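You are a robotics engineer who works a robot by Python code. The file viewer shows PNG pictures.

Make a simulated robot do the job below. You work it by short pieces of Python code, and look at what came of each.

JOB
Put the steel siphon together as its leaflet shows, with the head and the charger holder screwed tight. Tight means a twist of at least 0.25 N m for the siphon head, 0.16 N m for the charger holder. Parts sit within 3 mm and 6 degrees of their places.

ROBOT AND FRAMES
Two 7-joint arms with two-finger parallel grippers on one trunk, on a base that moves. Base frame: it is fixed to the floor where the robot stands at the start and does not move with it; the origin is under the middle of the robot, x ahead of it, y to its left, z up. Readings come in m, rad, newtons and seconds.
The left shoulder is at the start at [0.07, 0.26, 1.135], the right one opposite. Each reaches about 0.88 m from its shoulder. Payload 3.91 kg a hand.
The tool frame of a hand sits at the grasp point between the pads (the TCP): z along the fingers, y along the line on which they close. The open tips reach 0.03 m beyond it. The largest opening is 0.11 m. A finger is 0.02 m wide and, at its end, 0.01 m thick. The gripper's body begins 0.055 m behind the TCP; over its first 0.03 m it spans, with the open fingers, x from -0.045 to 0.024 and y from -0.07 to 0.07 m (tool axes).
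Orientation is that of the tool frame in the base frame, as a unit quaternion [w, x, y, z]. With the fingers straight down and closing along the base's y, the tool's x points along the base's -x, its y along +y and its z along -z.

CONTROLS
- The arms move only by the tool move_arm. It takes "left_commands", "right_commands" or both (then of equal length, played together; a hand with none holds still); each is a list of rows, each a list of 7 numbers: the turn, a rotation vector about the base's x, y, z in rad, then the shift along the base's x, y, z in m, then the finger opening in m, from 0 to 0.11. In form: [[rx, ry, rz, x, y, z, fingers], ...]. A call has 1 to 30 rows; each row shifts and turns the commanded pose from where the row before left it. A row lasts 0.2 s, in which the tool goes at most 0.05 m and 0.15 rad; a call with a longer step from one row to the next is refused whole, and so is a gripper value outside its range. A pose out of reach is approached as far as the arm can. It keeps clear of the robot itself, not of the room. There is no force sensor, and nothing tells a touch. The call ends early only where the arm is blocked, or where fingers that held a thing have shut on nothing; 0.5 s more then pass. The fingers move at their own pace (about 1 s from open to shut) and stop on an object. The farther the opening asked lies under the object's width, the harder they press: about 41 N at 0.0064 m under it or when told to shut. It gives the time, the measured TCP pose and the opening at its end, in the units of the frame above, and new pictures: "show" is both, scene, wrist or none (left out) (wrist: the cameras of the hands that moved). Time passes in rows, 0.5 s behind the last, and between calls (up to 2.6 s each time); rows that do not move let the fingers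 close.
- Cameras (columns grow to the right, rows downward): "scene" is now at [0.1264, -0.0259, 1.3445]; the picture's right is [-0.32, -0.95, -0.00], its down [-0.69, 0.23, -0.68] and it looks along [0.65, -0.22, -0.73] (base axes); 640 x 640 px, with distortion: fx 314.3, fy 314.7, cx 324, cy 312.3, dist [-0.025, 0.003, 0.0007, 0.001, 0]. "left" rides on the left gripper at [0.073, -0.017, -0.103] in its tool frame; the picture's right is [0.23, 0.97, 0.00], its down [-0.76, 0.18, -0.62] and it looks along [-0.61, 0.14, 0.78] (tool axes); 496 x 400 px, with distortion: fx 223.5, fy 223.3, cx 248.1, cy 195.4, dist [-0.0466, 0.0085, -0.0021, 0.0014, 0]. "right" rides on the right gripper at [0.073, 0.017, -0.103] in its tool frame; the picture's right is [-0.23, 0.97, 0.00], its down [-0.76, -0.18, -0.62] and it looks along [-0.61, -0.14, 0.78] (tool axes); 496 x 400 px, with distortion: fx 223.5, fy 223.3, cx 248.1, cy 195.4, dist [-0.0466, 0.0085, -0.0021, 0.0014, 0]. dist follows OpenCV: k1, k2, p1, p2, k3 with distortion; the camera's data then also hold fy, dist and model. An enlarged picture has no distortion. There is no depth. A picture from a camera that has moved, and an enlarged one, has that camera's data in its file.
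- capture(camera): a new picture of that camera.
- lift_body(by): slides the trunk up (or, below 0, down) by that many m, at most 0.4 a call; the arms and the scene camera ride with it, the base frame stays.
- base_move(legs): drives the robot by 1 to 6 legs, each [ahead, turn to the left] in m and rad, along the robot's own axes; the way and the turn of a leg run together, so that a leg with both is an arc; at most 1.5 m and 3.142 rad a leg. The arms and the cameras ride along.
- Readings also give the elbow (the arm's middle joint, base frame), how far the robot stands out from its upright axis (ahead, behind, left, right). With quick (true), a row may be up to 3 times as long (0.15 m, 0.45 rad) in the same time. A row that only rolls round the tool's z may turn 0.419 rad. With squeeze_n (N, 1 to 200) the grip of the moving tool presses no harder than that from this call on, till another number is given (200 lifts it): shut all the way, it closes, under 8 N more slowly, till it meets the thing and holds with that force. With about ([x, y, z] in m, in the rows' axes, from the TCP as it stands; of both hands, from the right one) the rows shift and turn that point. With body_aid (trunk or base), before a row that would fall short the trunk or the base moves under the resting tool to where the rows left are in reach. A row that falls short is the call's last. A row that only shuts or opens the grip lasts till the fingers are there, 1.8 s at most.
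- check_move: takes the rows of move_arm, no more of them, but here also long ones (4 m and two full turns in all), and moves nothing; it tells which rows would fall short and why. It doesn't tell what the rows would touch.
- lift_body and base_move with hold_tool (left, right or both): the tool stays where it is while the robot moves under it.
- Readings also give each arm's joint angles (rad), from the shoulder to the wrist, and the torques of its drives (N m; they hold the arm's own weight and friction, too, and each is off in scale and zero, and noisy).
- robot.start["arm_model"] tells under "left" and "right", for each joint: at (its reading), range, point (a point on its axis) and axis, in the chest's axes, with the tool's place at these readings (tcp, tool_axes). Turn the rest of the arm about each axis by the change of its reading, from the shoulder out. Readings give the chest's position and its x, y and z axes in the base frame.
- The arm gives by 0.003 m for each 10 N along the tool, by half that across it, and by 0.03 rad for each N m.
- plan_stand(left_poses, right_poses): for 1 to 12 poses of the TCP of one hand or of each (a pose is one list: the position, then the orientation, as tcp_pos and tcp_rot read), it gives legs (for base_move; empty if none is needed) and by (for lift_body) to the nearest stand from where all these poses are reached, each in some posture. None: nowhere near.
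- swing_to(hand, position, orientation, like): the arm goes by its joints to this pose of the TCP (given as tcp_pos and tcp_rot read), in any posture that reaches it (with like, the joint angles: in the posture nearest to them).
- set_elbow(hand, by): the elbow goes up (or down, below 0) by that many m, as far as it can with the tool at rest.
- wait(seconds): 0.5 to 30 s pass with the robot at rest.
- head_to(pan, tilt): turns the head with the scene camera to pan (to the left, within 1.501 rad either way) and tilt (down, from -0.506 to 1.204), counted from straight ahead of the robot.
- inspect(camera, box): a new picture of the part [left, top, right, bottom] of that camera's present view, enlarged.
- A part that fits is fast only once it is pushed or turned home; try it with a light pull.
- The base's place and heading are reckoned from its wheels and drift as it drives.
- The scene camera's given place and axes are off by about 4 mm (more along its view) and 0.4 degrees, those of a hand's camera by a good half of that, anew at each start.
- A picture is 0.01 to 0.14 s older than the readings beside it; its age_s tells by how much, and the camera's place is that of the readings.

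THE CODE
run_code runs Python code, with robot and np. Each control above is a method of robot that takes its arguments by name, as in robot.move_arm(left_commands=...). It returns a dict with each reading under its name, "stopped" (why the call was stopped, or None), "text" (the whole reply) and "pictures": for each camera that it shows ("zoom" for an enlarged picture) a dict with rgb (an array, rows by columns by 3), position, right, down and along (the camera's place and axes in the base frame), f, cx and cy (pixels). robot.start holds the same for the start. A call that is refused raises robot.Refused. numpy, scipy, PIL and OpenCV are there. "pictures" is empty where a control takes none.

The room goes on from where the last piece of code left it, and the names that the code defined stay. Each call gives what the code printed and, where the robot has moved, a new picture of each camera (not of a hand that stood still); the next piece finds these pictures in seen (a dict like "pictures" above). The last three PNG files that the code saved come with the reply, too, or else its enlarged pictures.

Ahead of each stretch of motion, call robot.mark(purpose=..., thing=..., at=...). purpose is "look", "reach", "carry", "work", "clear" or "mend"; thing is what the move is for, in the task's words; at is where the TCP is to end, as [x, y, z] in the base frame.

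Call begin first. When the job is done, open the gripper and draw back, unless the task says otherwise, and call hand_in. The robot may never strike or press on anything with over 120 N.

Request:
begin()

```text
The code runs in /workdir/runs/start0.
time_s: 0.0
left_tcp_pos: [0.3852, 0.0231, 1.1806]
left_tcp_rot: [0.0, 0.0, 1.0, 0.0]
left_width: 0.1099
left_joint angles: [2.58, 0.091, -1.824, 1.81, -1.122, 0.935, -2.901]
left_joint torques: [13.44, 6.71, 4.05, -5.36, 0.09, 0.15, 0.17]
left_elbow: [0.2772, 0.2636, 1.4501]
right_tcp_pos: [0.3195, -0.2207, 1.2491]
right_tcp_rot: [0.0, 0.0, 1.0, 0.0]
right_width: 0.1102
right_joint angles: [2.838, 0.55, -1.857, 2.073, -1.459, 1.127, 2.995]
right_joint torques: [10.65, -2.74, 2.83, -5.64, 0.02, 0.02, 0.04]
right_elbow: [0.1798, -0.4319, 1.4538]
trunk travel left (down, up): [-0.645, 0.295]
robot x, y, heading: [-0.0014, -0.0013, -0.005]
stands out: [0.436, 0.284, 0.33, 0.504]
chest position: [0.0012, 0.0011, 1.1339]
chest axes: [[1.0, 0.0, -0.0001], [0.0, 1.0, 0.0001], [0.0001, -0.0001, 1.0]]
head pan, tilt: [-0.326, 0.819]
at 0 s; pictures: scene, right, left
```

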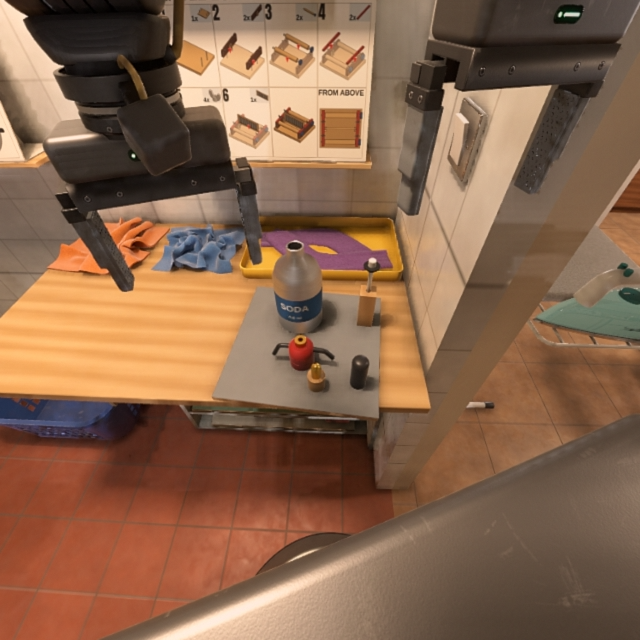

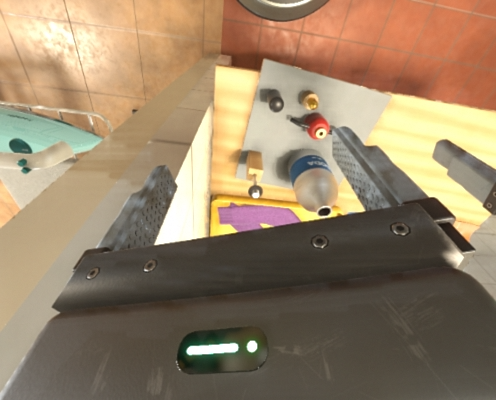

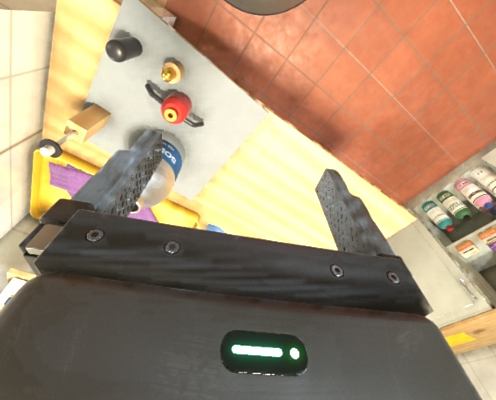

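```python
from PIL import Image
import cv2, json
print(robot.start.keys())
print(robot.start['text'])
print(robot.start['arm_model'])
def save(p,name):
    Image.fromarray(p['rgb']).save(name)
r=robot.inspect(camera='scene',box=[240,230,420,410]); Z1=r['pictures']['zoom']; save(Z1,'z1.png'); print({k:v for k,v in Z1.items() if k!='rgb'}, Z1['rgb'].shape)
r=robot.inspect(camera='scene',box=[170,0,390,180]); save(r['pictures']['zoom'],'z2.png')
print({k:v for k,v in robot.start['pictures']['scene'].items() if k!='rgb'})
```

```text
dict_keys(['stopped', 'text', 'time_s', 'left_tcp_pos', 'left_tcp_rot', 'left_width', 'left_joint angles', 'left_joint torques', 'left_elbow', 'right_tcp_pos', 'right_tcp_rot', 'right_width', 'right_joint angles', 'right_joint torques', 'right_elbow', 'trunk travel left (down, up)', 'robot x, y, heading', 'stands out', 'chest position', 'chest axes', 'head pan, tilt', 'pictures', 'arm_model'])
time_s: 0.0
left_tcp_pos: [0.3852, 0.0231, 1.1806]
left_tcp_rot: [0.0, 0.0, 1.0, 0.0]
left_width: 0.1099
left_joint angles: [2.58, 0.091, -1.824, 1.81, -1.122, 0.935, -2.901]
left_joint torques: [13.44, 6.71, 4.05, -5.36, 0.09, 0.15, 0.17]
left_elbow: [0.2772, 0.2636, 1.4501]
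right_tcp_pos: [0.3195, -0.2207, 1.2491]
right_tcp_rot: [0.0, 0.0, 1.0, 0.0]
right_width: 0.1102
right_joint angles: [2.838, 0.55, -1.857, 2.073, -1.459, 1.127, 2.995]
right_joint torques: [10.65, -2.74, 2.83, -5.64, 0.02, 0.02, 0.04]
right_elbow: [0.1798, -0.4319, 1.4538]
trunk travel left (down, up): [-0.645, 0.295]
robot x, y, heading: [-0.0014, -0.0013, -0.005]
stands out: [0.436, 0.284, 0.33, 0.504]
chest position: [0.0012, 0.0011, 1.1339]
chest axes: [[1.0, 0.0, -0.0001], [0.0, 1.0, 0.0001], [0.0001, -0.0001, 1.0]]
head pan, tilt: [-0.326, 0.819]
{'left': {'at': [2.58047, 0.09041, -1.82335, 1.81026, -1.12225, 0.93602, -2.90161], 'range': [[-1.15192, 2.96706], [-0.40143, 2.56563], [-2.56563, 2.56563], [0.03491, 2.51327], [-1.46608, 1.46608], [-2.00713, 2.00713], [-3.00197, 3.00197]], 'point': [[0.0699, 0.1879, 0.0001], [0.0699, 0.2603, 0.0001], [0.13, 0.2705, 0.0958], [0.2784, 0.2646, 0.3173], [0.3252, 0.0378, 0.2826], [0.3859, 0.023, 0.2366], [0.3859, 0.023, 0.1816]], 'axis': [[0.0, -1.0, 0.0001], [-0.8467, 0.0001, 0.5321], [-0.5299, -0.0904, -0.8432], [0.8078, 0.2487, -0.5344], [-0.576, 0.141, -0.8052], [0.2378, 0.9713, -0.0001], [0.0001, 0.0, 1.0]], 'slides': [False, False, False, False, False, False, False], 'tcp': [0.3859, 0.023, 0.0466], 'tool_axes': [[-1.0, 0.0001, 0.0001], [0.0001, 1.0, 0.0], [-0.0001, 0.0, -1.0]]}, 'right': {'at': [2.83791, 0.5496, -1.85633, 2.07328, -1.45997, 1.12696, 2.99568], 'range': [[-1.15192, 2.96706], [-0.40143, 2.56563], [-2.56563, 2.56563], [0.03491, 2.51327], [-1.46608, 1.46608], [-2.00713, 2.00713], [-3.00197, 3.00197]], 'point': [[0.0699, -0.1877, 0.0001], [0.0699, -0.26, 0.0001], [0.0988, -0.3193, 0.0925], [0.1793, -0.4323, 0.3203], [0.2491, -0.2095, 0.3375], [0.3184, -0.2197, 0.3041], [0.3184, -0.2196, 0.2491]], 'axis': [[0.0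, -1.0, 0.0001], [0.9543, 0.0, -0.2989], [0.2548, -0.5223, 0.8138], [-0.8717, 0.2402, 0.4271], [0.4249, -0.0636, 0.903], [0.1462, 0.9893, 0.0009], [-0.0002, 0.001, -1.0]], 'slides': [False, False, False, False, False, False, False], 'tcp': [0.3183, -0.2195, 0.1141], 'tool_axes': [[-1.0, 0.0009, 0.0002], [0.0009, 1.0, 0.001], [-0.0002, 0.001, -1.0]]}}
{'position': array([ 0.1264, -0.0259,  1.3445]), 'right': array([-3.198e-01, -9.475e-01, -1.000e-04]), 'down': array([-0.6924,  0.2338, -0.6826]), 'along': array([ 0.6468, -0.2183, -0.7308]), 'f': 1113.0, 'cx': 298.9, 'cy': 292.7, 'age_s': 0.125} (640, 640, 3)
{'position': array([ 0.1264, -0.0259,  1.3445]), 'right': array([-3.198e-01, -9.475e-01, -1.000e-04]), 'down': array([-0.6924,  0.2338, -0.6826]), 'along': array([ 0.6468, -0.2183, -0.7308]), 'f': 314.3, 'cx': 324.0, 'cy': 312.3, 'fy': 314.7, 'dist': array([-0.025 ,  0.003 ,  0.0007,  0.001 ,  0.    ]), 'model': 'radial', 'age_s': 0.125}
at 0 s; pictures: z1.png, z2.png
```

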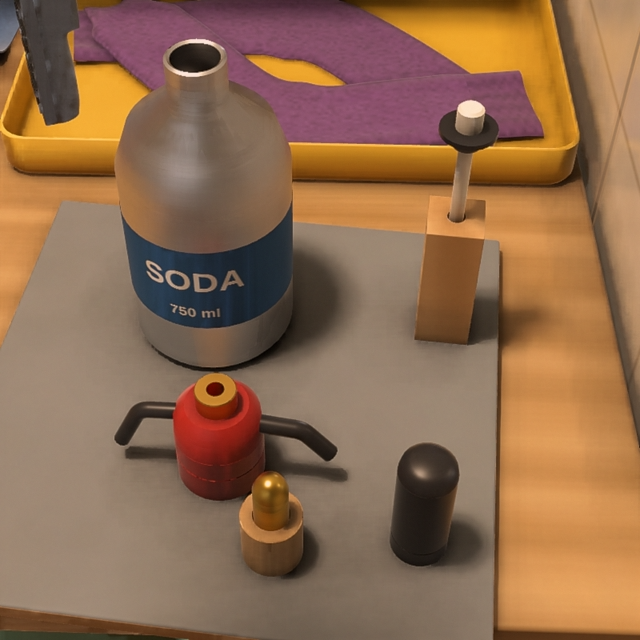

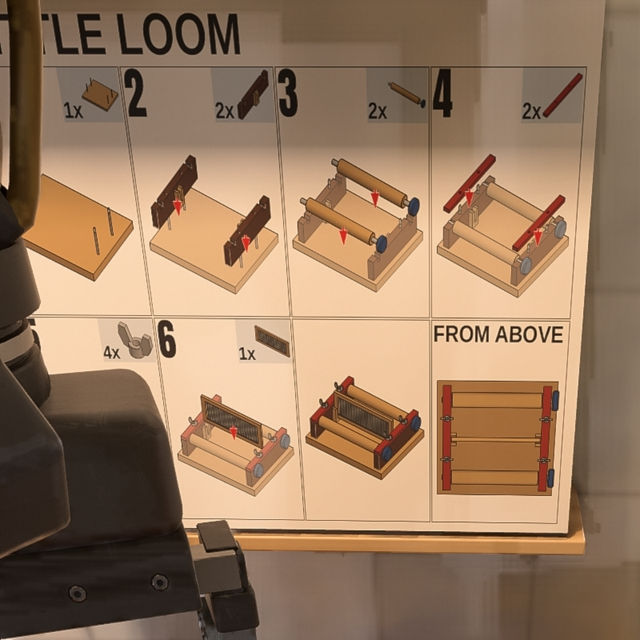

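```python
robot.mark(purpose='look',thing='leaflet',at=[0.3852, 0.0231, 1.1806])
r=robot.head_to(pan=0.45,tilt=0.35); S2=r['pictures']['scene']; print(r['text'])
```

```text
time_s: 1.5
left_tcp_pos: [0.3853, 0.0231, 1.1806]
left_tcp_rot: [0.0, 0.0, 1.0, 0.0]
left_width: 0.1099
left_joint angles: [2.58, 0.091, -1.824, 1.81, -1.122, 0.935, -2.901]
left_joint torques: [13.52, 6.46, 4.44, -5.66, 0.02, 0.05, 0.16]
left_elbow: [0.2772, 0.2636, 1.4501]
right_tcp_pos: [0.3196, -0.2207, 1.249]
right_tcp_rot: [0.0, 0.0, 1.0, 0.0]
right_width: 0.1102
right_joint angles: [2.838, 0.55, -1.857, 2.073, -1.459, 1.127, 2.995]
right_joint torques: [10.53, -2.81, 2.86, -5.66, 0.0, 0.02, 0.03]
right_elbow: [0.1798, -0.4319, 1.4538]
trunk travel left (down, up): [-0.645, 0.295]
robot x, y, heading: [-0.0014, -0.0013, -0.005]
stands out: [0.436, 0.284, 0.33, 0.504]
chest position: [0.0013, 0.0011, 1.1339]
chest axes: [[1.0, 0.0, -0.0001], [0.0, 1.0, 0.0001], [0.0001, -0.0001, 1.0]]
head pan, tilt: [0.45, 0.351]
at 2 s; pictures: scene
```

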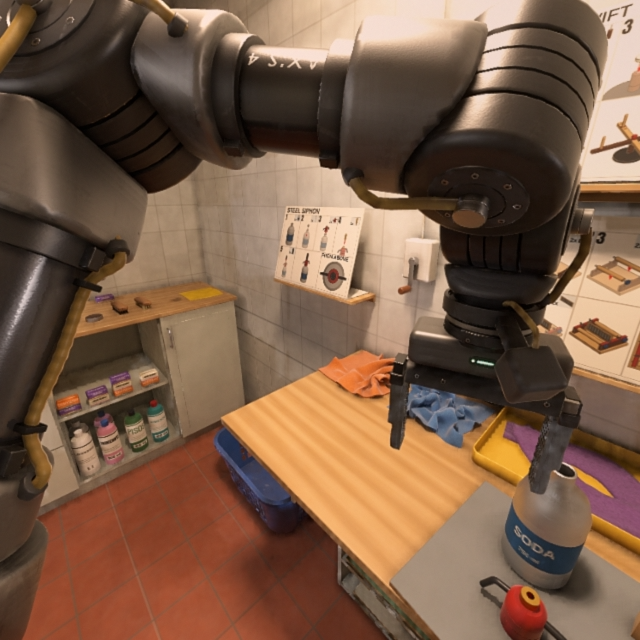

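```python
r=robot.inspect(camera='scene',box=[266,198,372,304]); L=r['pictures']['zoom']; save(L,'z1.png')
r=robot.inspect(camera='scene',box=[272,202,325,255]); save(r['pictures']['zoom'],'z2.png')
r=robot.inspect(camera='scene',box=[312,205,365,258]); save(r['pictures']['zoom'],'z3.png')
```

```text
at 2 s; pictures: z1.png, z2.png, z3.png
```

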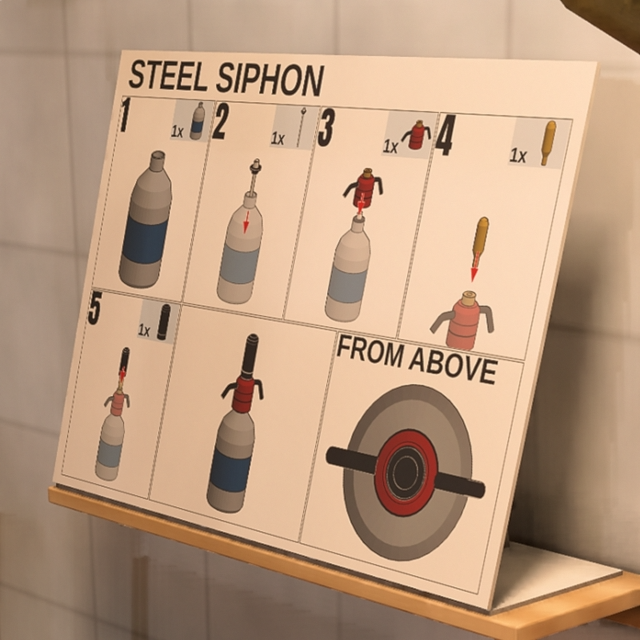

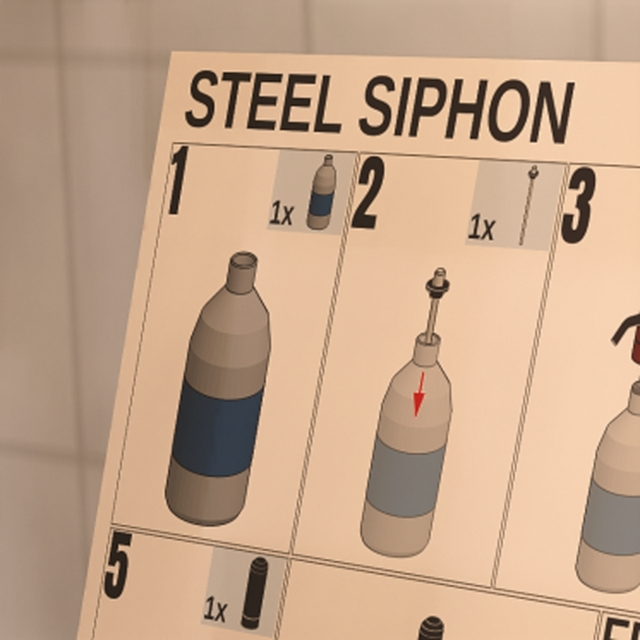

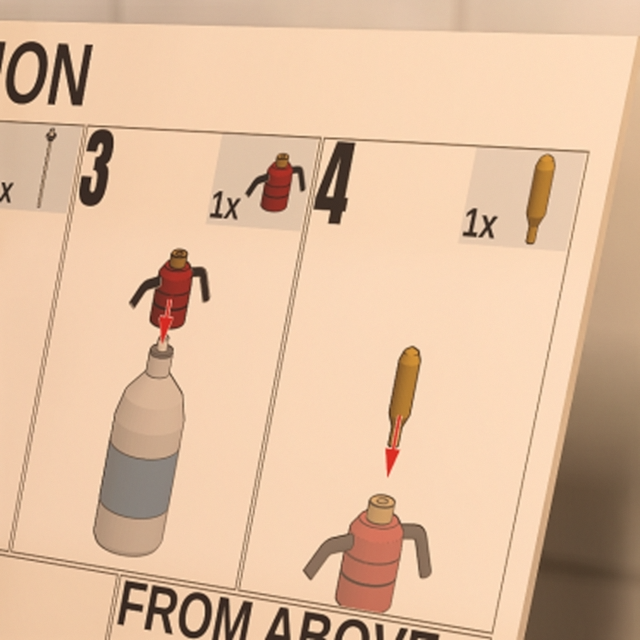

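```python
r=robot.inspect(camera='scene',box=[272,242,322,292]); save(r['pictures']['zoom'],'z1.png')
r=robot.inspect(camera='scene',box=[308,248,358,298]); save(r['pictures']['zoom'],'z2.png')
r=robot.inspect(camera='scene',box=[460,450,640,630]); ZB=r['pictures']['zoom'];save(ZB,'z3.png')
```

```text
at 2 s; pictures: z1.png, z2.png, z3.png
```

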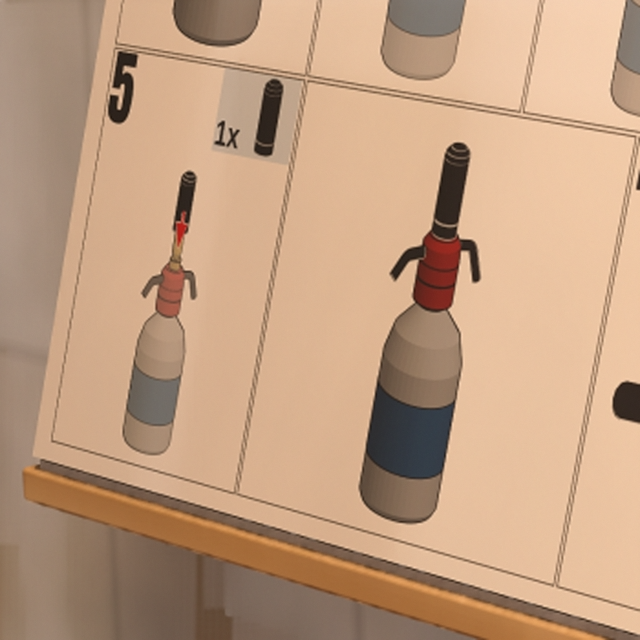

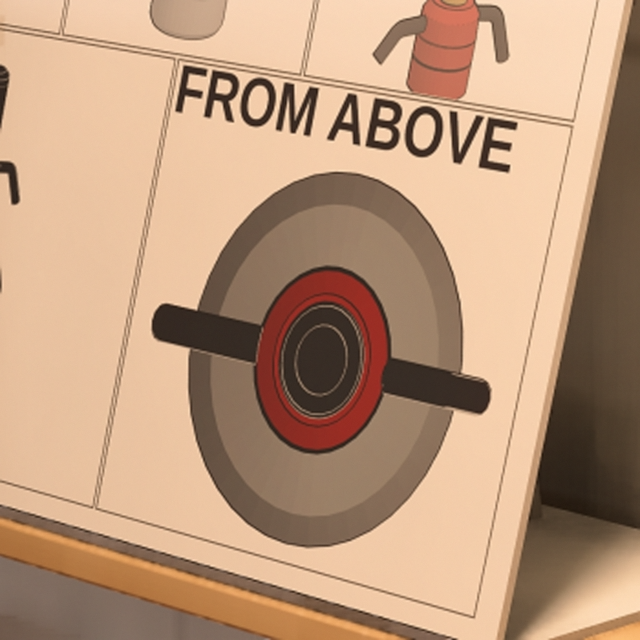

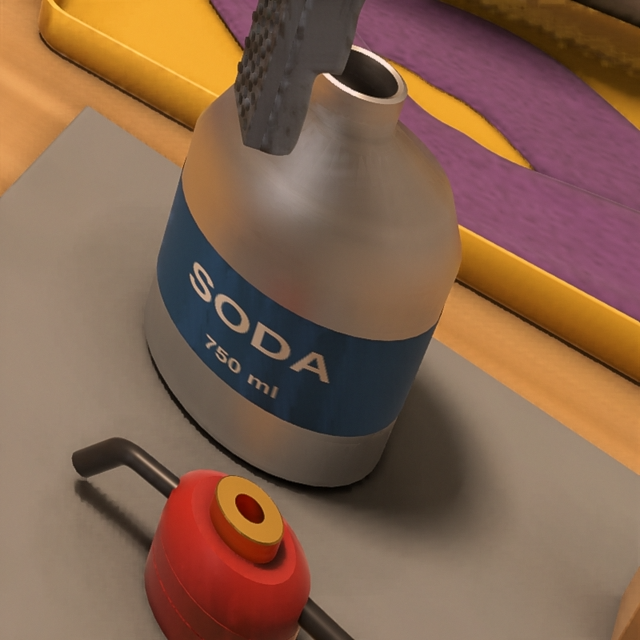

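```python
robot.mark(purpose='look',thing='siphon parts',at=[0.3852, 0.0231, 1.1806])
r=robot.head_to(pan=-0.28,tilt=0.80); S3=r['pictures']['scene']
ZR=robot.inspect(camera='right',box=[215,75,365,225])['pictures']['zoom']; save(ZR,'z1.png')
ZL=robot.inspect(camera='left',box=[25,25,225,225])['pictures']['zoom']; save(ZL,'z2.png')
ZS=robot.inspect(camera='scene',box=[245,230,425,410])['pictures']['zoom']; save(ZS,'z3.png')
for z in (ZR,ZL,ZS): print({k:v for k,v in z.items() if k!='rgb'}, z['rgb'].shape)
```

```text
{'position': array([ 0.2449, -0.2029,  1.3519]), 'right': array([2.290e-01, 9.735e-01, 8.000e-04]), 'down': array([ 0.7606, -0.1795,  0.6239]), 'along': array([ 0.6075, -0.1422, -0.7815]), 'f': 576.3, 'cx': 137.6, 'cy': 316.4, 'age_s': 0.127} (394, 496, 3)
{'position': array([0.3132, 0.0046, 1.2828]), 'right': array([-0.2257,  0.9742,  0.0017]), 'down': array([0.7621, 0.1754, 0.6233]), 'along': array([ 0.6069,  0.142 , -0.782 ]), 'f': 417.0, 'cx': 490.4, 'cy': 335.3, 'age_s': 0.113} (394, 496, 3)
{'position': array([ 0.1285, -0.0225,  1.3461]), 'right': array([-2.748e-01, -9.615e-01, -1.000e-04]), 'down': array([-0.6897,  0.1971, -0.6967]), 'along': array([ 0.6699, -0.1914, -0.7173]), 'f': 1113.0, 'cx': 280.9, 'cy': 292.7, 'age_s': 0.1} (640, 640, 3)
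at 3 s; pictures: scene, z1.png, z2.png, z3.png
```

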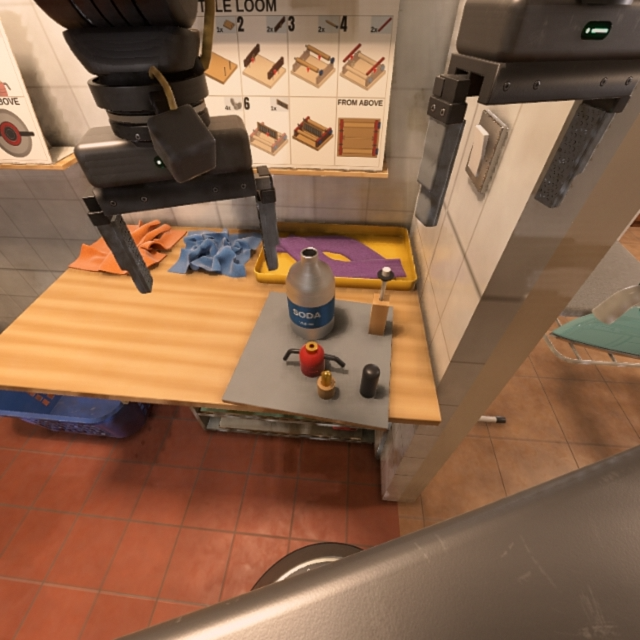

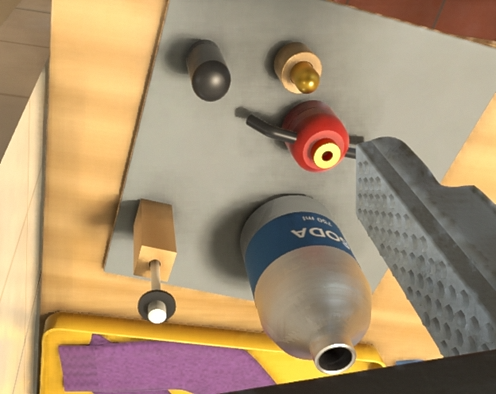

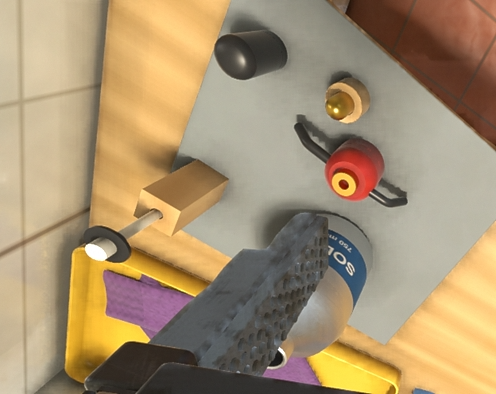

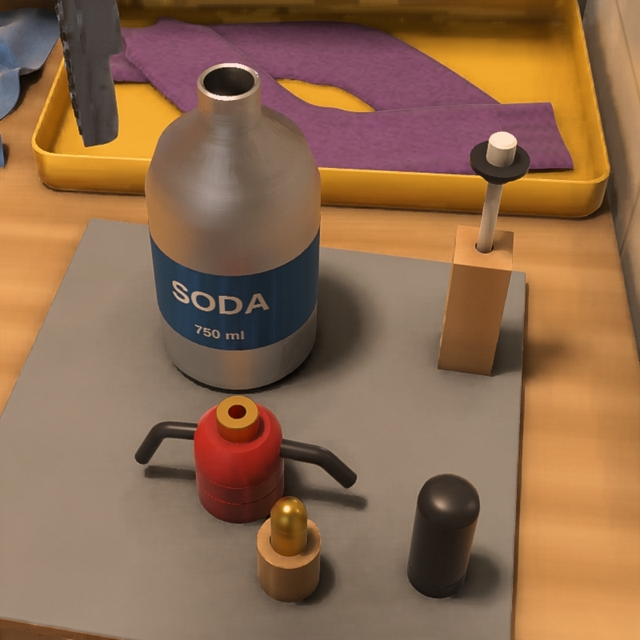

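```python
from scipy.spatial.transform import Rotation as Rot
from scipy.optimize import least_squares
def axes(p): 
    R=np.array([p['right'],p['down'],p['along']],float)
    U,_,Vt=np.linalg.svd(R); return U@Vt
def ray(p,u,v):
    if 'dist' in p and p.get('dist') is not None:
        K=np.array([[p['f'],0,p['cx']],[0,p.get('fy',p['f']),p['cy']],[0,0,1.]])
        x,y=cv2.undistortPoints(np.array([[[u,v]]],float),K,np.array(p['dist'],float))[0,0]
    else:
        x,y=(u-p['cx'])/p['f'],(v-p['cy'])/p['f']
    d=axes(p).T@np.array([x,y,1.]); return np.array(p['position'],float),d/np.linalg.norm(d)
def proj(p,X):
    X=np.atleast_2d(np.array(X,float)); c=(X-p['position'])@axes(p).T
    if 'dist' in p and p.get('dist') is not None:
        K=np.array([[p['f'],0,p['cx']],[0,p.get('fy',p['f']),p['cy']],[0,0,1.]])
        return cv2.projectPoints(c,np.zeros(3),np.zeros(3),K,np.array(p['dist'],float))[0][:,0]
    return np.c_[p['cx']+p['f']*c[:,0]/c[:,2],p['cy']+p['f']*c[:,1]/c[:,2]]
def tri(obs):
    A=np.zeros((3,3));b=np.zeros(3);rs=[ray(*o) for o in obs]
    for o,d in rs:
        M=np.eye(3)-np.outer(d,d);A+=M;b+=M@o
    X=np.linalg.solve(A,b)
    return X.round(4),[round(float(np.linalg.norm(np.cross(X-o,d))),4) for o,d in rs]
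def onz(p,u,v,z):
    o,d=ray(p,u,v); return o+d*(z-o[2])/d[2]
print('mouth',tri([(ZS,229,81),(ZR,334,358),(Z1,195,57)]))
print('tube top',tri([(ZS,503,140),(ZR,157,315),(ZL,95,251),(Z1,471,109)]))
print('head top',tri([(ZS,237,411),(ZR,327,155),(ZL,343,184),(Z1,215,388)]))
print('charger top',tri([(ZS,289,512),(ZR,308,81),(ZL,339,106)]))
print('holder top',tri([(ZS,449,502),(ZR,211,80),(ZL,236,56)]))
print('block top',tri([(ZS,484,248),(ZR,155,262),(ZL,159,213)]))
print('mat corner',tri([(ZS,526,273),(ZR,104,270)]))
print('mat corner L',tri([(ZS,89,220),(ZL,386,344)]))
print('spout R end',tri([(ZS,350,480),(ZR,249,120),(ZL,298,126)]))
print('spout L end',tri([(ZS,142,459),(ZL,404,200)]))
```

```text
mouth (array([ 0.5754, -0.1239,  1.0244]), [0.0005, 0.0009, 0.0003])
tube top (array([ 0.5222, -0.251 ,  0.9995]), [0.0013, 0.0015, 0.0012, 0.0009])
head top (array([ 0.4662, -0.096 ,  0.9052]), [0.0007, 0.0016, 0.0011, 0.0007])
charger top (array([ 0.4076, -0.105 ,  0.8933]), [0.003, 0.0016, 0.0029])
holder top (array([ 0.3877, -0.1782,  0.9014]), [0.0022, 0.0018, 0.0016])
block top (array([ 0.5233, -0.2514,  0.9231]), [0.0019, 0.0014, 0.0012])
mat corner (array([ 0.5762, -0.3166,  0.8368]), [0.0013, 0.0013])
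mat corner L (array([ 0.707 , -0.052 ,  0.8365]), [0.0004, 0.0004])
spout R end (array([ 0.4405, -0.1493,  0.8589]), [0.0012, 0.001, 0.0008])
spout L end (array([ 0.4927, -0.0474,  0.8482]), [0.0005, 0.0005])
at 3 s; pictures: none, as the robot has not moved
```

```python
def zoom_at(cam,X,half,ref=None,name=None):
    if ref is None: ref=robot.capture(camera=cam)['pictures'][cam]
    u,v=proj(ref,X)[0]
    H,W=ref['rgb'].shape[:2]
    hx=half*W/H
    l=int(round(min(max(u-hx,0),W-2*hx)));t=int(round(min(max(v-half,0),H-2*half)))
    z=robot.inspect(camera=cam,box=[l,t,int(l+2*hx),int(t+2*half)])['pictures']['zoom']
    if name: save(z,name)
    return z
A1=zoom_at('scene',[0.522,-0.251,0.93],50,S3,'z1.png')
A2=zoom_at('scene',[0.425,-0.125,0.87],53,S3,'z2.png')
A3=zoom_at('scene',[0.575,-0.124,0.925],53,S3,'z3.png')
for z in (A1,A2,A3): print(z['f'],z['cx'],z['cy'])
```

```text
2005.0 -51.1 405.3
1891.6 259.9 -39.9
1893.2 398.8 424.4
at 3 s; pictures: z1.png, z2.png, z3.png
```

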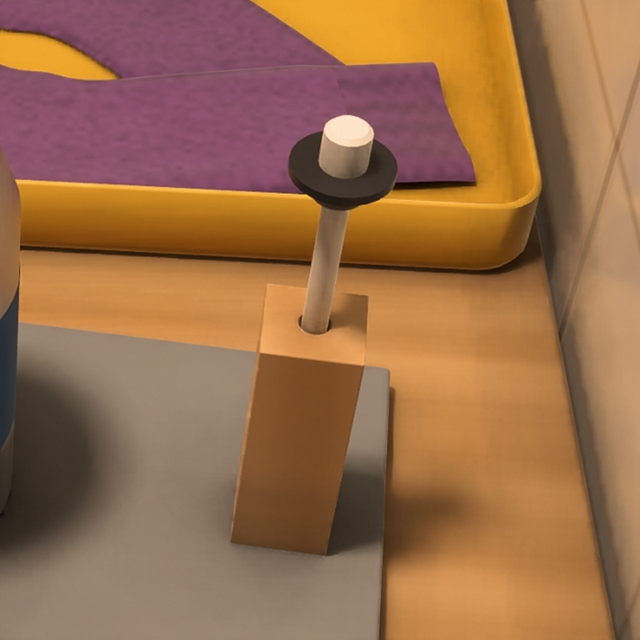

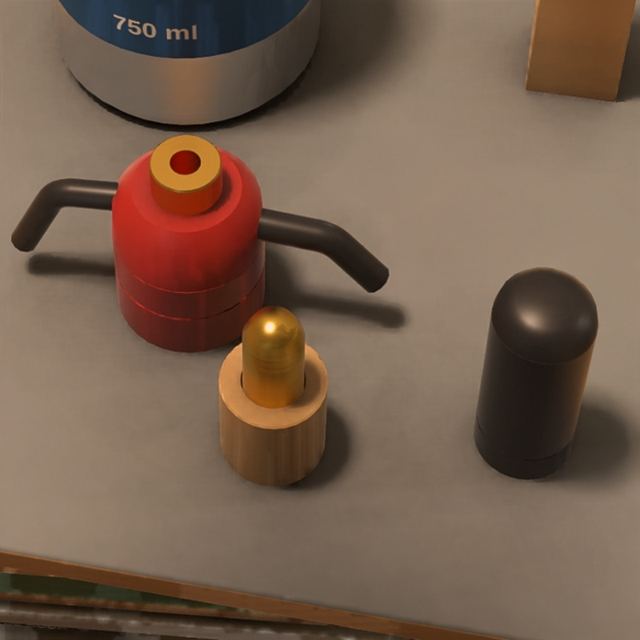

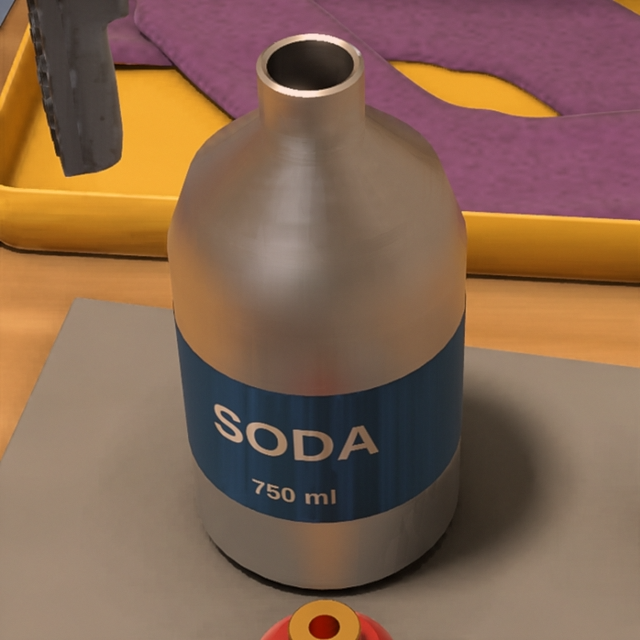

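```python
R0=robot.capture(camera='right')['pictures']['right']; L0=robot.capture(camera='left')['pictures']['left']
print('table FR corner',tri([(S3,441,420),(R0,216,66)]))
zt=0.833
for n,(u,v) in dict(FR=(441,420),FL=(0,386),BR=(417,290),BL=(68,270),matFR=(388,428),matFL=(223,397)).items(): print(n,onz(S3,u,v,zt).round(3))
for n,(u,v) in dict(wall_floor1=(383,500),wall_floor2=(422,503),base=(310,541)).items(): print(n,onz(S3,u,v,0).round(3))
print('table FL', onz(S2,220,418,zt), onz(S2,320,370,zt))
z=robot.inspect(camera='scene',box=[340,0,640,300])['pictures']['zoom']; W1=z; save(z,'z1.png')
z=robot.inspect(camera='scene',box=[340,240,640,540])['pictures']['zoom']; W2=z; save(z,'z2.png')
z=robot.inspect(camera='right',box=[0,0,310,250])['pictures']['zoom']; W3=z; save(z,'z3.png')
```

```text
table FR corner (array([ 0.3042, -0.283 ,  0.8322]), [0.0019, 0.0019])
FR [ 0.306 -0.282  0.833]
FL [0.59  0.486 0.833]
BR [ 0.618 -0.399  0.833]
BL [0.948 0.456 0.833]
matFR [ 0.318 -0.188  0.833]
matFL [0.453 0.075 0.833]
wall_floor1 [ 0.37  -0.324  0.   ]
wall_floor2 [ 0.319 -0.462  0.   ]
base [ 0.321 -0.025  0.   ]
table FL [0.6335556  0.59201719 0.833     ] [0.97405624 0.46234162 0.833     ]
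at 3 s; pictures: z1.png, z2.png, z3.png
```

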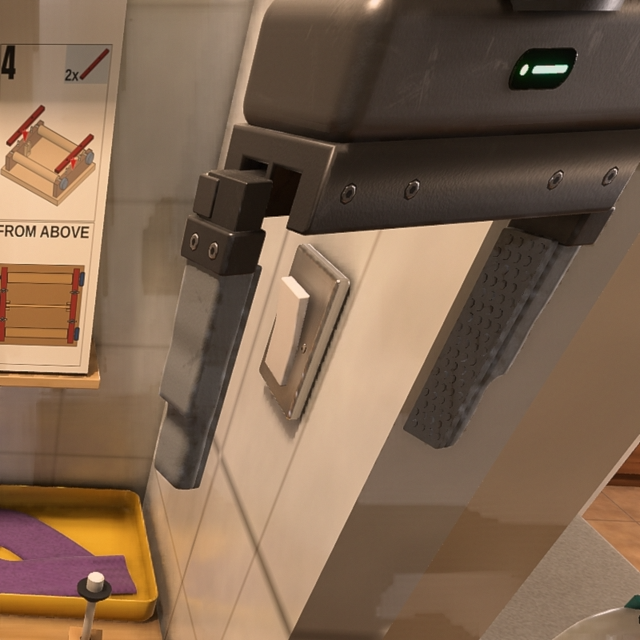

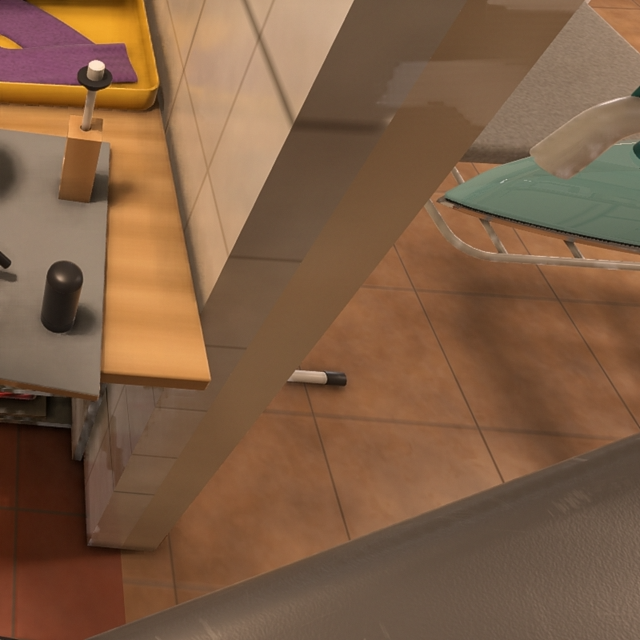

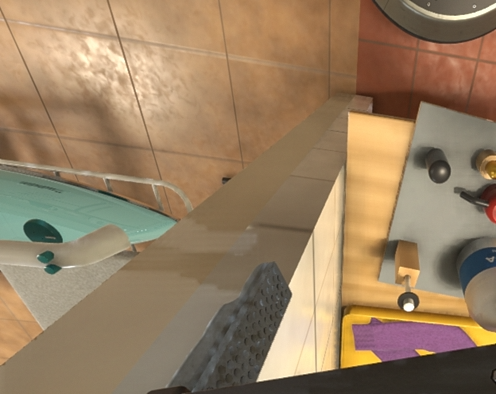

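```python
AM=robot.start['arm_model']
def fk(side,q):
    m=AM[side]; T=np.eye(4); pts=[];axs=[]
    for i in range(7):
        p=np.array(m['point'][i]);a=np.array(m['axis'][i]);a=a/np.linalg.norm(a)
        pts.append(T[:3,:3]@p+T[:3,3]); axs.append(T[:3,:3]@a)
        R=Rot.from_rotvec(a*(q[i]-m['at'][i])).as_matrix()
        M=np.eye(4);M[:3,:3]=R;M[:3,3]=p-R@p; T=T@M
    tcp=T[:3,:3]@np.array(m['tcp'])+T[:3,3]
    Rt=T[:3,:3]@np.array(m['tool_axes']).T
    return tcp,Rt,np.array(pts),np.array(axs)
print(fk('right',np.zeros(7))[0].round(3)); print(fk('right',np.zeros(7))[1].round(2)); print(fk('right',np.zeros(7))[2].round(3)); print(fk('right',np.zeros(7))[3].round(2))
print(fk('left',np.zeros(7))[1].round(2))
th=np.deg2rad(-20.5); ra=np.array([np.cos(th),np.sin(th),0]); rl=np.array([-np.sin(th),np.cos(th),0])
def room(p): p=np.array(p); return np.array([p@ra,p@rl,p[2]]).round(3)
def onplane(p,u,v,n,c):
    o,d=ray(p,u,v); return o+d*(c-o@n)/(d@n)
# wall corner: vertical edge seen by two cameras
def vline(obs):
    A=[];b=[]
    for p,u,v in obs:
        o,d=ray(p,u,v); n=np.array([-d[1],d[0]]);n/=np.linalg.norm(n);A.append(n);b.append(n@o[:2])
    x=np.linalg.lstsq(np.array(A),np.array(b),rcond=None)[0]; return x,(np.array(A)@x-b).round(4)
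x,e=vline([(W2,203,308),(W2,352,0),(W3,343,165),(W3,300,255)]); print('wall corner',x,e,room([*x,0]))
print('switch',room(onplane(S3,487,150,rl,-0.17)))
print('loom shelf', [room(onplane(S3,388,174,ra,A)) for A in (0.7,0.8,0.9)])
print('tray back', room(onz(S3,408,228,0.86)), 'wall/table', room(onz(S3,215,232,0.833)))
```

```text
[ 0.07  -0.26  -0.878]
[[-1.  0.  0.]
 [ 0.  1. -0.]
 [-0. -0. -1.]]
[[ 0.07  -0.188  0.   ]
 [ 0.07  -0.26   0.   ]
 [ 0.07  -0.26  -0.113]
 [ 0.101 -0.26  -0.378]
 [ 0.07  -0.26  -0.61 ]
 [ 0.07  -0.26  -0.688]
 [ 0.07  -0.26  -0.743]]
[[ 0. -1.  0.]
 [-1.  0. -0.]
 [ 0. -0. -1.]
 [-0. -1.  0.]
 [-1.  0. -0.]
 [-0. -1.  0.]
 [ 0. -0. -1.]]
[[-1. -0.  0.]
 [-0.  1. -0.]
 [-0. -0. -1.]]
wall corner [ 0.39212505 -0.34091754] [ 0.0006 -0.0008 -0.0014  0.0016] [ 0.487 -0.182  0.   ]
switch [ 0.62 -0.17  1.19]
loom shelf [array([ 0.7  , -0.045,  1.118]), array([ 0.8  , -0.057,  1.078]), array([ 0.9  , -0.069,  1.039])]
tray back [ 0.961 -0.156  0.86 ] wall/table [0.939 0.422 0.833]
at 3 s; pictures: none, as the robot has not moved
```

```python
def Rdown(yaw): return Rot.from_rotvec([0,0,yaw]).as_matrix()@np.diag([-1.,1,-1])
def Rz(a): return Rot.from_rotvec([0,0,a]).as_matrix()
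def walldist(P):
    A=P@ra;Lc=P@rl
    dA=np.maximum(0.48-A,0); dL=np.maximum(np.maximum(Lc+0.18,-0.34-Lc),0)
    return np.hypot(dA,dL)
def chain(side,q,base):
    bx,by,bh,cz=base
    tcp,Rt,pts,_=fk(side,q); P=np.vstack([pts[[1,3,4,5]],tcp]); return P@Rz(bh).T+[bx,by,cz]
def clear(P):
    S=np.vstack([np.linspace(P[i],P[i+1],12) for i in range(3)]); return walldist(S).min()
def ik(side,pos,Rt,base,q0,fix=None):
    bx,by,bh,cz=base; p=Rz(-bh)@(np.array(pos)-[bx,by,cz]); Rr=Rz(-bh)@Rt
    rg=np.array(AM[side]['range']).copy()
    if fix=='freeroll': rg[6]=[-9,9]
    def f(q):
        t,R,_,_=fk(side,q); return np.r_[t-p,0.3*Rot.from_matrix(R@Rr.T).as_rotvec(),1e-4*(q-q0)]
    s=least_squares(f,np.clip(q0,rg[:,0]+1e-4,rg[:,1]-1e-4),bounds=(rg[:,0],rg[:,1]),max_nfev=40)
    return s.x,np.linalg.norm(s.fun[:6])
rng=np.random.default_rng(0)
def sols(side,pos,Rt,base,n=25,fix='freeroll'):
    rg=np.array(AM[side]['range']);out=[]
    for i in range(n):
        q,e=ik(side,pos,Rt,base,rng.uniform(rg[:,0],rg[:,1]),fix)
        if e<1e-3:
            q[6]=(q[6]+np.pi)%(2*np.pi)-np.pi
            P=chain(side,q,base); out.append((clear(P),q,P))
    return sorted(out,key=lambda t:t[2][1,2])
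import time; t=time.time()
for cz in (1.134,1.38):
  for name,pos in dict(bottle=[0.575,-0.124,1.07],tube=[0.522,-0.251,1.01],holder=[0.388,-0.178,0.91]).items():
    print(cz,name)
    for c,q,P in sols('right',pos,Rdown(0),(0,0,0,cz),14): print('  ',round(c,3),q.round(2),P[1].round(2))
print(time.time()-t)
```

```text
1.134 bottle
   0.046 [ 2.13  0.16 -1.93  1.33 -1.47  0.6   2.67] [ 0.4  -0.29  1.33]
   0.047 [ 2.14  0.16 -1.95  1.33 -1.45  0.61  2.67] [ 0.39 -0.29  1.33]
   0.095 [ 2.4   0.03 -2.51  1.5  -0.71  0.88  3.03] [ 0.34 -0.25  1.4 ]
1.134 tube
   0.0 [ 2.05  0.57 -1.86  1.78 -1.47  0.39  2.75] [ 0.37 -0.44  1.28]
   0.0 [ 2.34  0.43 -2.39  1.84 -0.97  0.55  2.87] [ 0.34 -0.4   1.36]
   0.103 [ 2.4  -0.4   2.54  1.85  0.83  0.58 -2.87] [ 0.33 -0.13  1.38]
   0.103 [ 2.41 -0.39  2.56  1.86  0.8   0.58 -2.87] [ 0.33 -0.13  1.38]
   0.103 [ 2.41 -0.39  2.56  1.86  0.8   0.58 -2.87] [ 0.33 -0.13  1.38]
   0.103 [ 2.41 -0.39  2.57  1.86  0.8   0.58 -2.87] [ 0.33 -0.13  1.38]
1.134 holder
   0.0 [ 1.76  0.49 -1.64  2.35 -1.47  0.13 -2.85] [ 0.41 -0.41  1.2 ]
   0.0 [ 1.77  0.49 -1.66  2.35 -1.45  0.13 -2.85] [ 0.41 -0.41  1.2 ]
   0.0 [ 2.04  0.42 -2.06  2.35 -1.07  0.12 -2.86] [ 0.39 -0.39  1.28]
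1.38 bottle
   0.033 [ 1.58  0.23 -1.76  1.36 -1.39  0.05  2.71] [ 0.45 -0.32  1.38]
   0.033 [ 1.58  0.23 -1.76  1.36 -1.39  0.05  2.71] [ 0.45 -0.32  1.38]
   0.033 [ 1.6   0.22 -1.8   1.37 -1.36  0.07  2.72] [ 0.45 -0.31  1.38]
   0.036 [ 1.65  0.21 -1.91  1.39 -1.27  0.13  2.76] [ 0.45 -0.31  1.4 ]
   0.069 [ 1.88  0.08 -2.4   1.49 -0.79  0.36  3.  ] [ 0.44 -0.27  1.47]
1.38 tube
   0.0 [ 1.34  0.59 -1.56  1.63 -1.47 -0.19  2.6 ] [ 0.39 -0.44  1.31]
   0.0 [ 1.34  0.59 -1.56  1.63 -1.47 -0.19  2.6 ] [ 0.39 -0.44  1.31]
   0.0 [ 1.41  0.58 -1.68  1.64 -1.38 -0.15  2.62] [ 0.4  -0.44  1.32]
   0.122 [ 1.84 -0.4   2.54  1.74  0.69  0.12 -2.84] [ 0.42 -0.13  1.45]
   0.122 [ 1.85 -0.39  2.57  1.74  0.66  0.13 -2.85] [ 0.42 -0.13  1.45]
1.38 holder
   0.152 [-0.   -0.04 -0.19  1.98 -0.1  -1.99  0.28] [ 0.1  -0.24  1.  ]
   0.155 [ 0.02  0.04 -0.32  1.98  0.12 -1.99  0.21] [ 0.11 -0.27  1.  ]
   0.158 [ 0.09  0.18 -0.55  1.98  0.49 -2.01  0.09] [ 0.13 -0.31  1.01]
   0.145 [-0.01 -0.2   0.04  1.98 -0.49 -2.01  0.41] [ 0.1  -0.19  1.01]
   0.0 [ 1.04  0.49 -1.59  1.9  -1.47 -0.53  2.96] [ 0.37 -0.41  1.2 ]
   0.0 [ 1.11  0.48 -1.7   1.91 -1.38 -0.5   2.98] [ 0.38 -0.41  1.22]
   0.0 [ 1.46  0.33 -2.27  1.95 -0.9  -0.36  3.11] [ 0.43 -0.36  1.32]
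3.224307060241699
at 3 s; pictures: none, as the robot has not moved
```

```python
def circ(c,z,r,n=72):
    t=np.linspace(0,2*np.pi,n); return np.c_[c[0]+r*np.cos(t),c[1]+r*np.sin(t),np.full(n,z)]
def overlay(p,curves,name,sc=2,crop=None,col=(0,255,0)):
    im=cv2.resize(p['rgb'],None,fx=sc,fy=sc,interpolation=cv2.INTER_CUBIC).copy()
    for C in curves:
        uv=(proj(p,C)+0.5)*sc-0.5
        if len(uv)==1: cv2.drawMarker(im,tuple(int(round(a)) for a in uv[0]),col,cv2.MARKER_CROSS,12,1)
        else: cv2.polylines(im,[np.round(uv*16).astype(np.int32)],False,col,1,cv2.LINE_AA,4)
    if crop is not None: im=im[crop[1]*sc:crop[3]*sc,crop[0]*sc:crop[2]*sc]
    if name: Image.fromarray(im).save(name)
    return im
def axz(p,u,v,c):
    # closest approach of the ray to the vertical axis at c: z there and lateral distance
    o,d=ray(p,u,v); t=((np.array(c[:2])-o[:2])@d[:2])/(d[:2]@d[:2]); X=o+t*d
    n=np.array([d[1],-d[0]]);n/=np.linalg.norm(n)
    return round(X[2],4),round(float((X[:2]-c[:2])@n),4)
def frontz(p,u,v,c,r):
    o,d=ray(p,u,v); a=d[:2]@d[:2]; w=o[:2]-np.array(c[:2]); b=2*w@d[:2]; cc=w@w-r*r
    t=(-b-np.sqrt(max(b*b-4*a*cc,0)))/(2*a); return round((o+t*d)[2],4)
cB=onz(A3,310,65,1.0244); cH=onz(A2,185,162,0.9052); cT=onz(A1,349,130,0.9995)
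print(cB,cH,cT)
print('bottle mouth',axz(A3,256,66,cB),axz(A3,364,66,cB),axz(A3,267,66,cB),axz(A3,354,66,cB),'body',axz(A3,167,245,cB),axz(A3,467,245,cB),axz(A3,198,500,cB),axz(A3,461,500,cB),'bottom',frontz(A3,330,589,cB,0.046))
print('head',axz(A2,112,215,cH),axz(A2,262,205,cH),axz(A2,150,163,cH),axz(A2,221,163,cH),axz(A2,169,162,cH),axz(A2,201,162,cH),'bottom',frontz(A2,192,351,cH,0.0225),'rings',frontz(A2,190,318,cH,0.0225),frontz(A2,190,291,cH,0.0225),'nipple base',frontz(A2,187,215,cH,0.0105))
print('tube',axz(A1,324,132,cT),axz(A1,374,132,cT),axz(A1,289,163,cT),axz(A1,398,167,cT),'stub base',frontz(A1,343,179,cT,0.007),'shaft',axz(A1,313,260,cT),axz(A1,339,262,cT))
cC=np.array([0.4076,-0.105,0]); cK=np.array([0.3877,-0.1782,0])
print('charger',axz(A2,243,345,cC),axz(A2,305,345,cC),axz(A2,274,306,cC),'cup',axz(A2,219,385,cC),axz(A2,327,385,cC),frontz(A2,272,428,cC,0.016),frontz(A2,272,485,cC,0.016))
print('holder',axz(A2,492,318,cK),axz(A2,598,325,cK),axz(A2,548,268,cK),frontz(A2,520,478,cK,0.0145))
overlay(A3,[circ(cB,1.0244,0.016),circ(cB,1.003,0.016),circ(cB,0.837,0.046),circ(cB,0.955,0.046),circ(cB,0.978,0.039)],'z1.png',1)
overlay(A2,[circ(cH,0.9052,0.0105),circ(cH,0.837,0.0225),circ(cH,0.883,0.0225),circ(cC,0.837,0.016),circ(cC,0.893,0.009),circ(cK,0.837,0.0148),circ(cK,0.9014,0.0148)],'z2.png',1)
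z=robot.inspect(camera='scene',box=[30,20,310,300])['pictures']['zoom']; HZ=z
p0=np.array([0.3852, 0.0231, 1.1806]); Rl=Rdown(0)
def box(x0,x1,y0,y1,z): return np.array([[x0,y0,z],[x1,y0,z],[x1,y1,z],[x0,y1,z],[x0,y0,z]])
overlay(z,[box(-.045,.024,-.07,.07,-.055)@Rl.T+p0,box(-.01,.01,.055,.065,.03)@Rl.T+p0,box(-.01,.01,-.055,-.065,.03)@Rl.T+p0,np.array([[0.073,-0.017,-0.103]])@Rl.T+p0],'z3.png',1);
```

```text
[ 0.57594109 -0.12352268  1.0244    ] [ 0.46664676 -0.09617027  0.9052    ] [ 0.52422585 -0.25127306  0.9995    ]
bottle mouth (np.float64(1.025), -0.0156) (np.float64(1.0238), 0.0157) (np.float64(1.0248), -0.0125) (np.float64(1.0238), 0.0128) body (np.float64(0.9624), -0.0469) (np.float64(0.9579), 0.0473) (np.float64(0.8434), -0.0463) (np.float64(0.8379), 0.0482) bottom 0.8408
head (np.float64(0.8832), -0.0228) (np.float64(0.8843), 0.0227) (np.float64(0.906), -0.0103) (np.float64(0.9043), 0.0106) (np.float64(0.9057), -0.0047) (np.float64(0.9049), 0.0047) bottom 0.8391 rings 0.8574 0.8717 nipple base 0.8934
tube (np.float64(0.9976), -0.0067) (np.float64(1.0002), 0.0068) (np.float64(0.9852), -0.0149) (np.float64(0.9897), 0.0151) stub base 0.9877 shaft (np.float64(0.9505), -0.0036) (np.float64(0.9513), 0.0039)
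charger (np.float64(0.8923), -0.0074) (np.float64(0.8928), 0.0099) (np.float64(0.9114), 0.0012) cup (np.float64(0.8722), -0.0144) (np.float64(0.8731), 0.0166) 0.8749 0.8428
holder (np.float64(0.8995), -0.0143) (np.float64(0.9073), 0.0142) (np.float64(0.9272), -0.0018) 0.8421
at 3 s; pictures: z1.png, z2.png, z3.png
```

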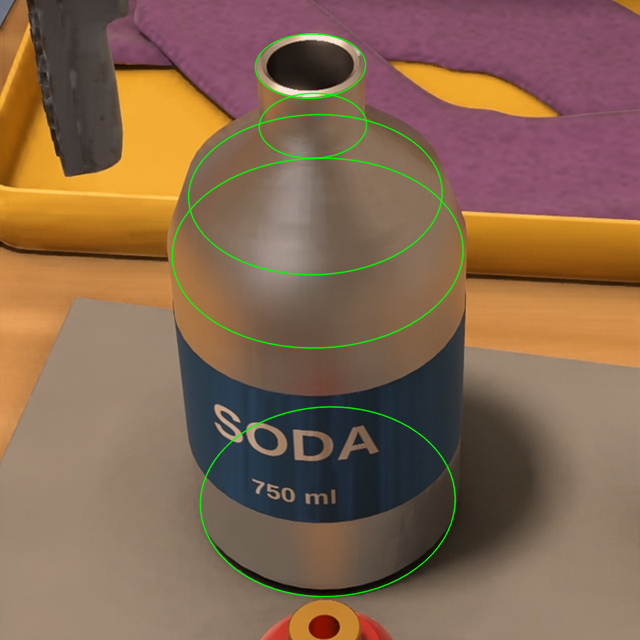

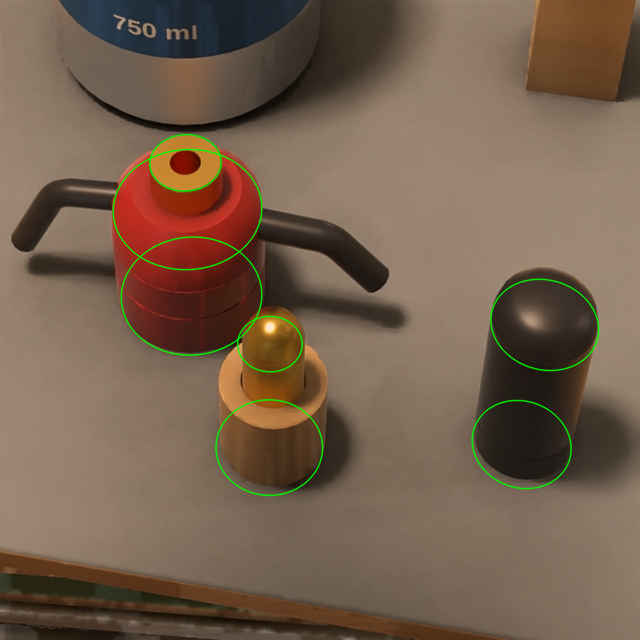

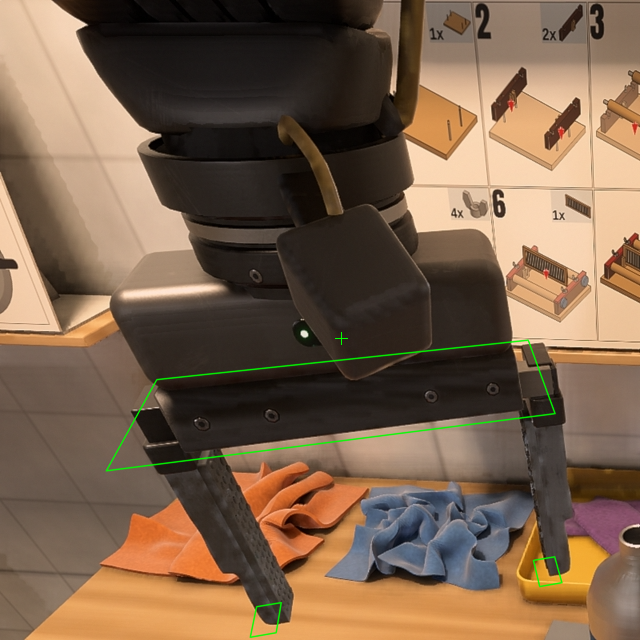

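```python
def W(A,Lc,z=0): return A*ra+Lc*rl+np.array([0,0,z])
def Rside(az,tilt):
    z=np.array([np.cos(az)*np.cos(tilt),np.sin(az)*np.cos(tilt),-np.sin(tilt)]); x=np.array([np.cos(az)*np.sin(tilt),np.sin(az)*np.sin(tilt),np.cos(tilt)])
    return np.c_[x,np.cross(z,x),z]
def ik5(side,pos,Rt,base,q0,j,val):
    bx,by,bh,cz=base; p=Rz(-bh)@(np.array(pos)-[bx,by,cz]); Rr=Rz(-bh)@Rt
    rg=np.array(AM[side]['range']).copy(); rg[6]=[-9,9]
    q=np.array(q0,float)
    for it in range(60):
        t,R,pts,ax=fk(side,q); e=np.r_[p-t,0.3*Rot.from_matrix(Rr@R.T).as_rotvec(),0.003*(val-q[j])]
        J=np.vstack([np.cross(ax,t-pts).T,0.3*ax.T,0.003*np.eye(7)[j]])
        dq=np.linalg.solve(J.T@J+1e-5*np.eye(7),J.T@e); dq*=min(1,0.3/np.abs(dq).max())
        q=np.clip(q+dq,rg[:,0],rg[:,1])
        if np.abs(dq).max()<1e-3: break
    return q,np.linalg.norm(e[:6])
qR0=np.array([1.7,0.3,-1.9,1.5,-1.2,0.1,-1.5])
PR=dict(tube=[0.522,-0.251,1.017],tubeup=[0.522,-0.251,1.15],bot=list(W(.605,.11,1.06)),botup=list(W(.605,.11,1.22)),head=[0.466,-0.096,0.89],holder=[0.388,-0.178,0.90])
t=time.time()
for cz in (1.3,):
 for Lc in (0.25,0.33,0.40):
  for hd in (0.3,0.1,-0.1,-0.3):
    b=W(0.05,Lc); base=(b[0],b[1],th+hd,cz); s=''
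    for n,pos in PR.items():
        q,e=ik5('right',pos,Rdown(np.deg2rad(243)),base,qR0,4,-1.46); P=chain('right',q,base)
        s+=f' {n} {clear(P):.2f}/{q[3]:.1f}'+('!' if e>2e-3 else '')
    print(cz,Lc,hd,s)
print(time.time()-t)
r=robot.check_move(right_commands=[[0,0,1.0,0.1,0.1,-0.1,0.05]]); print(r['text']); print(r.keys())
```

```text
1.3 0.25 0.3  tube 0.00/2.0 tubeup 0.01/2.1 bot 0.06/1.9 botup 0.07/1.9 head 0.03/2.2 holder 0.04/2.4
1.3 0.25 0.1  tube 0.00/1.8 tubeup 0.02/1.9 bot 0.08/1.7 botup 0.09/1.6 head 0.02/2.1 holder 0.06/2.3
1.3 0.25 -0.1  tube 0.02/1.6 tubeup 0.04/1.6 bot 0.10/1.4 botup 0.14/1.3 head 0.06/1.8 holder 0.08/2.1
1.3 0.25 -0.3  tube 0.05/1.3 tubeup 0.08/1.3 bot 0.16/1.0 botup 0.21/0.9 head 0.11/1.6 holder 0.10/1.9
1.3 0.33 0.3  tube 0.03/1.9 tubeup 0.05/2.0! bot 0.08/2.0 botup 0.09/1.9 head 0.04/2.2 holder 0.09/2.3
1.3 0.33 0.1  tube 0.04/1.8 tubeup 0.06/1.8 bot 0.09/1.8 botup 0.12/1.7 head 0.06/2.1 holder 0.10/2.2
1.3 0.33 -0.1  tube 0.05/1.5 tubeup 0.08/1.6 bot 0.12/1.5 botup 0.16/1.4 head 0.10/1.9 holder 0.11/2.0
1.3 0.33 -0.3  tube 0.08/1.2 tubeup 0.11/1.2 bot 0.17/1.1 botup 0.22/1.0 head 0.14/1.6 holder 0.12/1.8
1.3 0.4 0.3  tube 0.07/1.8 tubeup 0.09/1.8! bot 0.10/2.0 botup 0.13/1.9 head 0.11/2.2 holder 0.12/2.2!
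1.3 0.4 0.1  tube 0.07/1.6 tubeup 0.09/1.7 bot 0.11/1.7 botup 0.15/1.7 head 0.12/2.1 holder 0.12/2.1
1.3 0.4 -0.1  tube 0.09/1.4 tubeup 0.11/1.4 bot 0.15/1.5 botup 0.19/1.4 head 0.14/1.9 holder 0.13/1.9
1.3 0.4 -0.3  tube 0.11/1.1 tubeup 0.13/1.1 bot 0.20/1.1 botup 0.25/1.1 head 0.17/1.6 holder 0.13/1.7
0.3975040912628174
every row is in reach
dict_keys(['stopped', 'text', 'every row is in reach', 'pictures'])
at 3 s; pictures: scene
```

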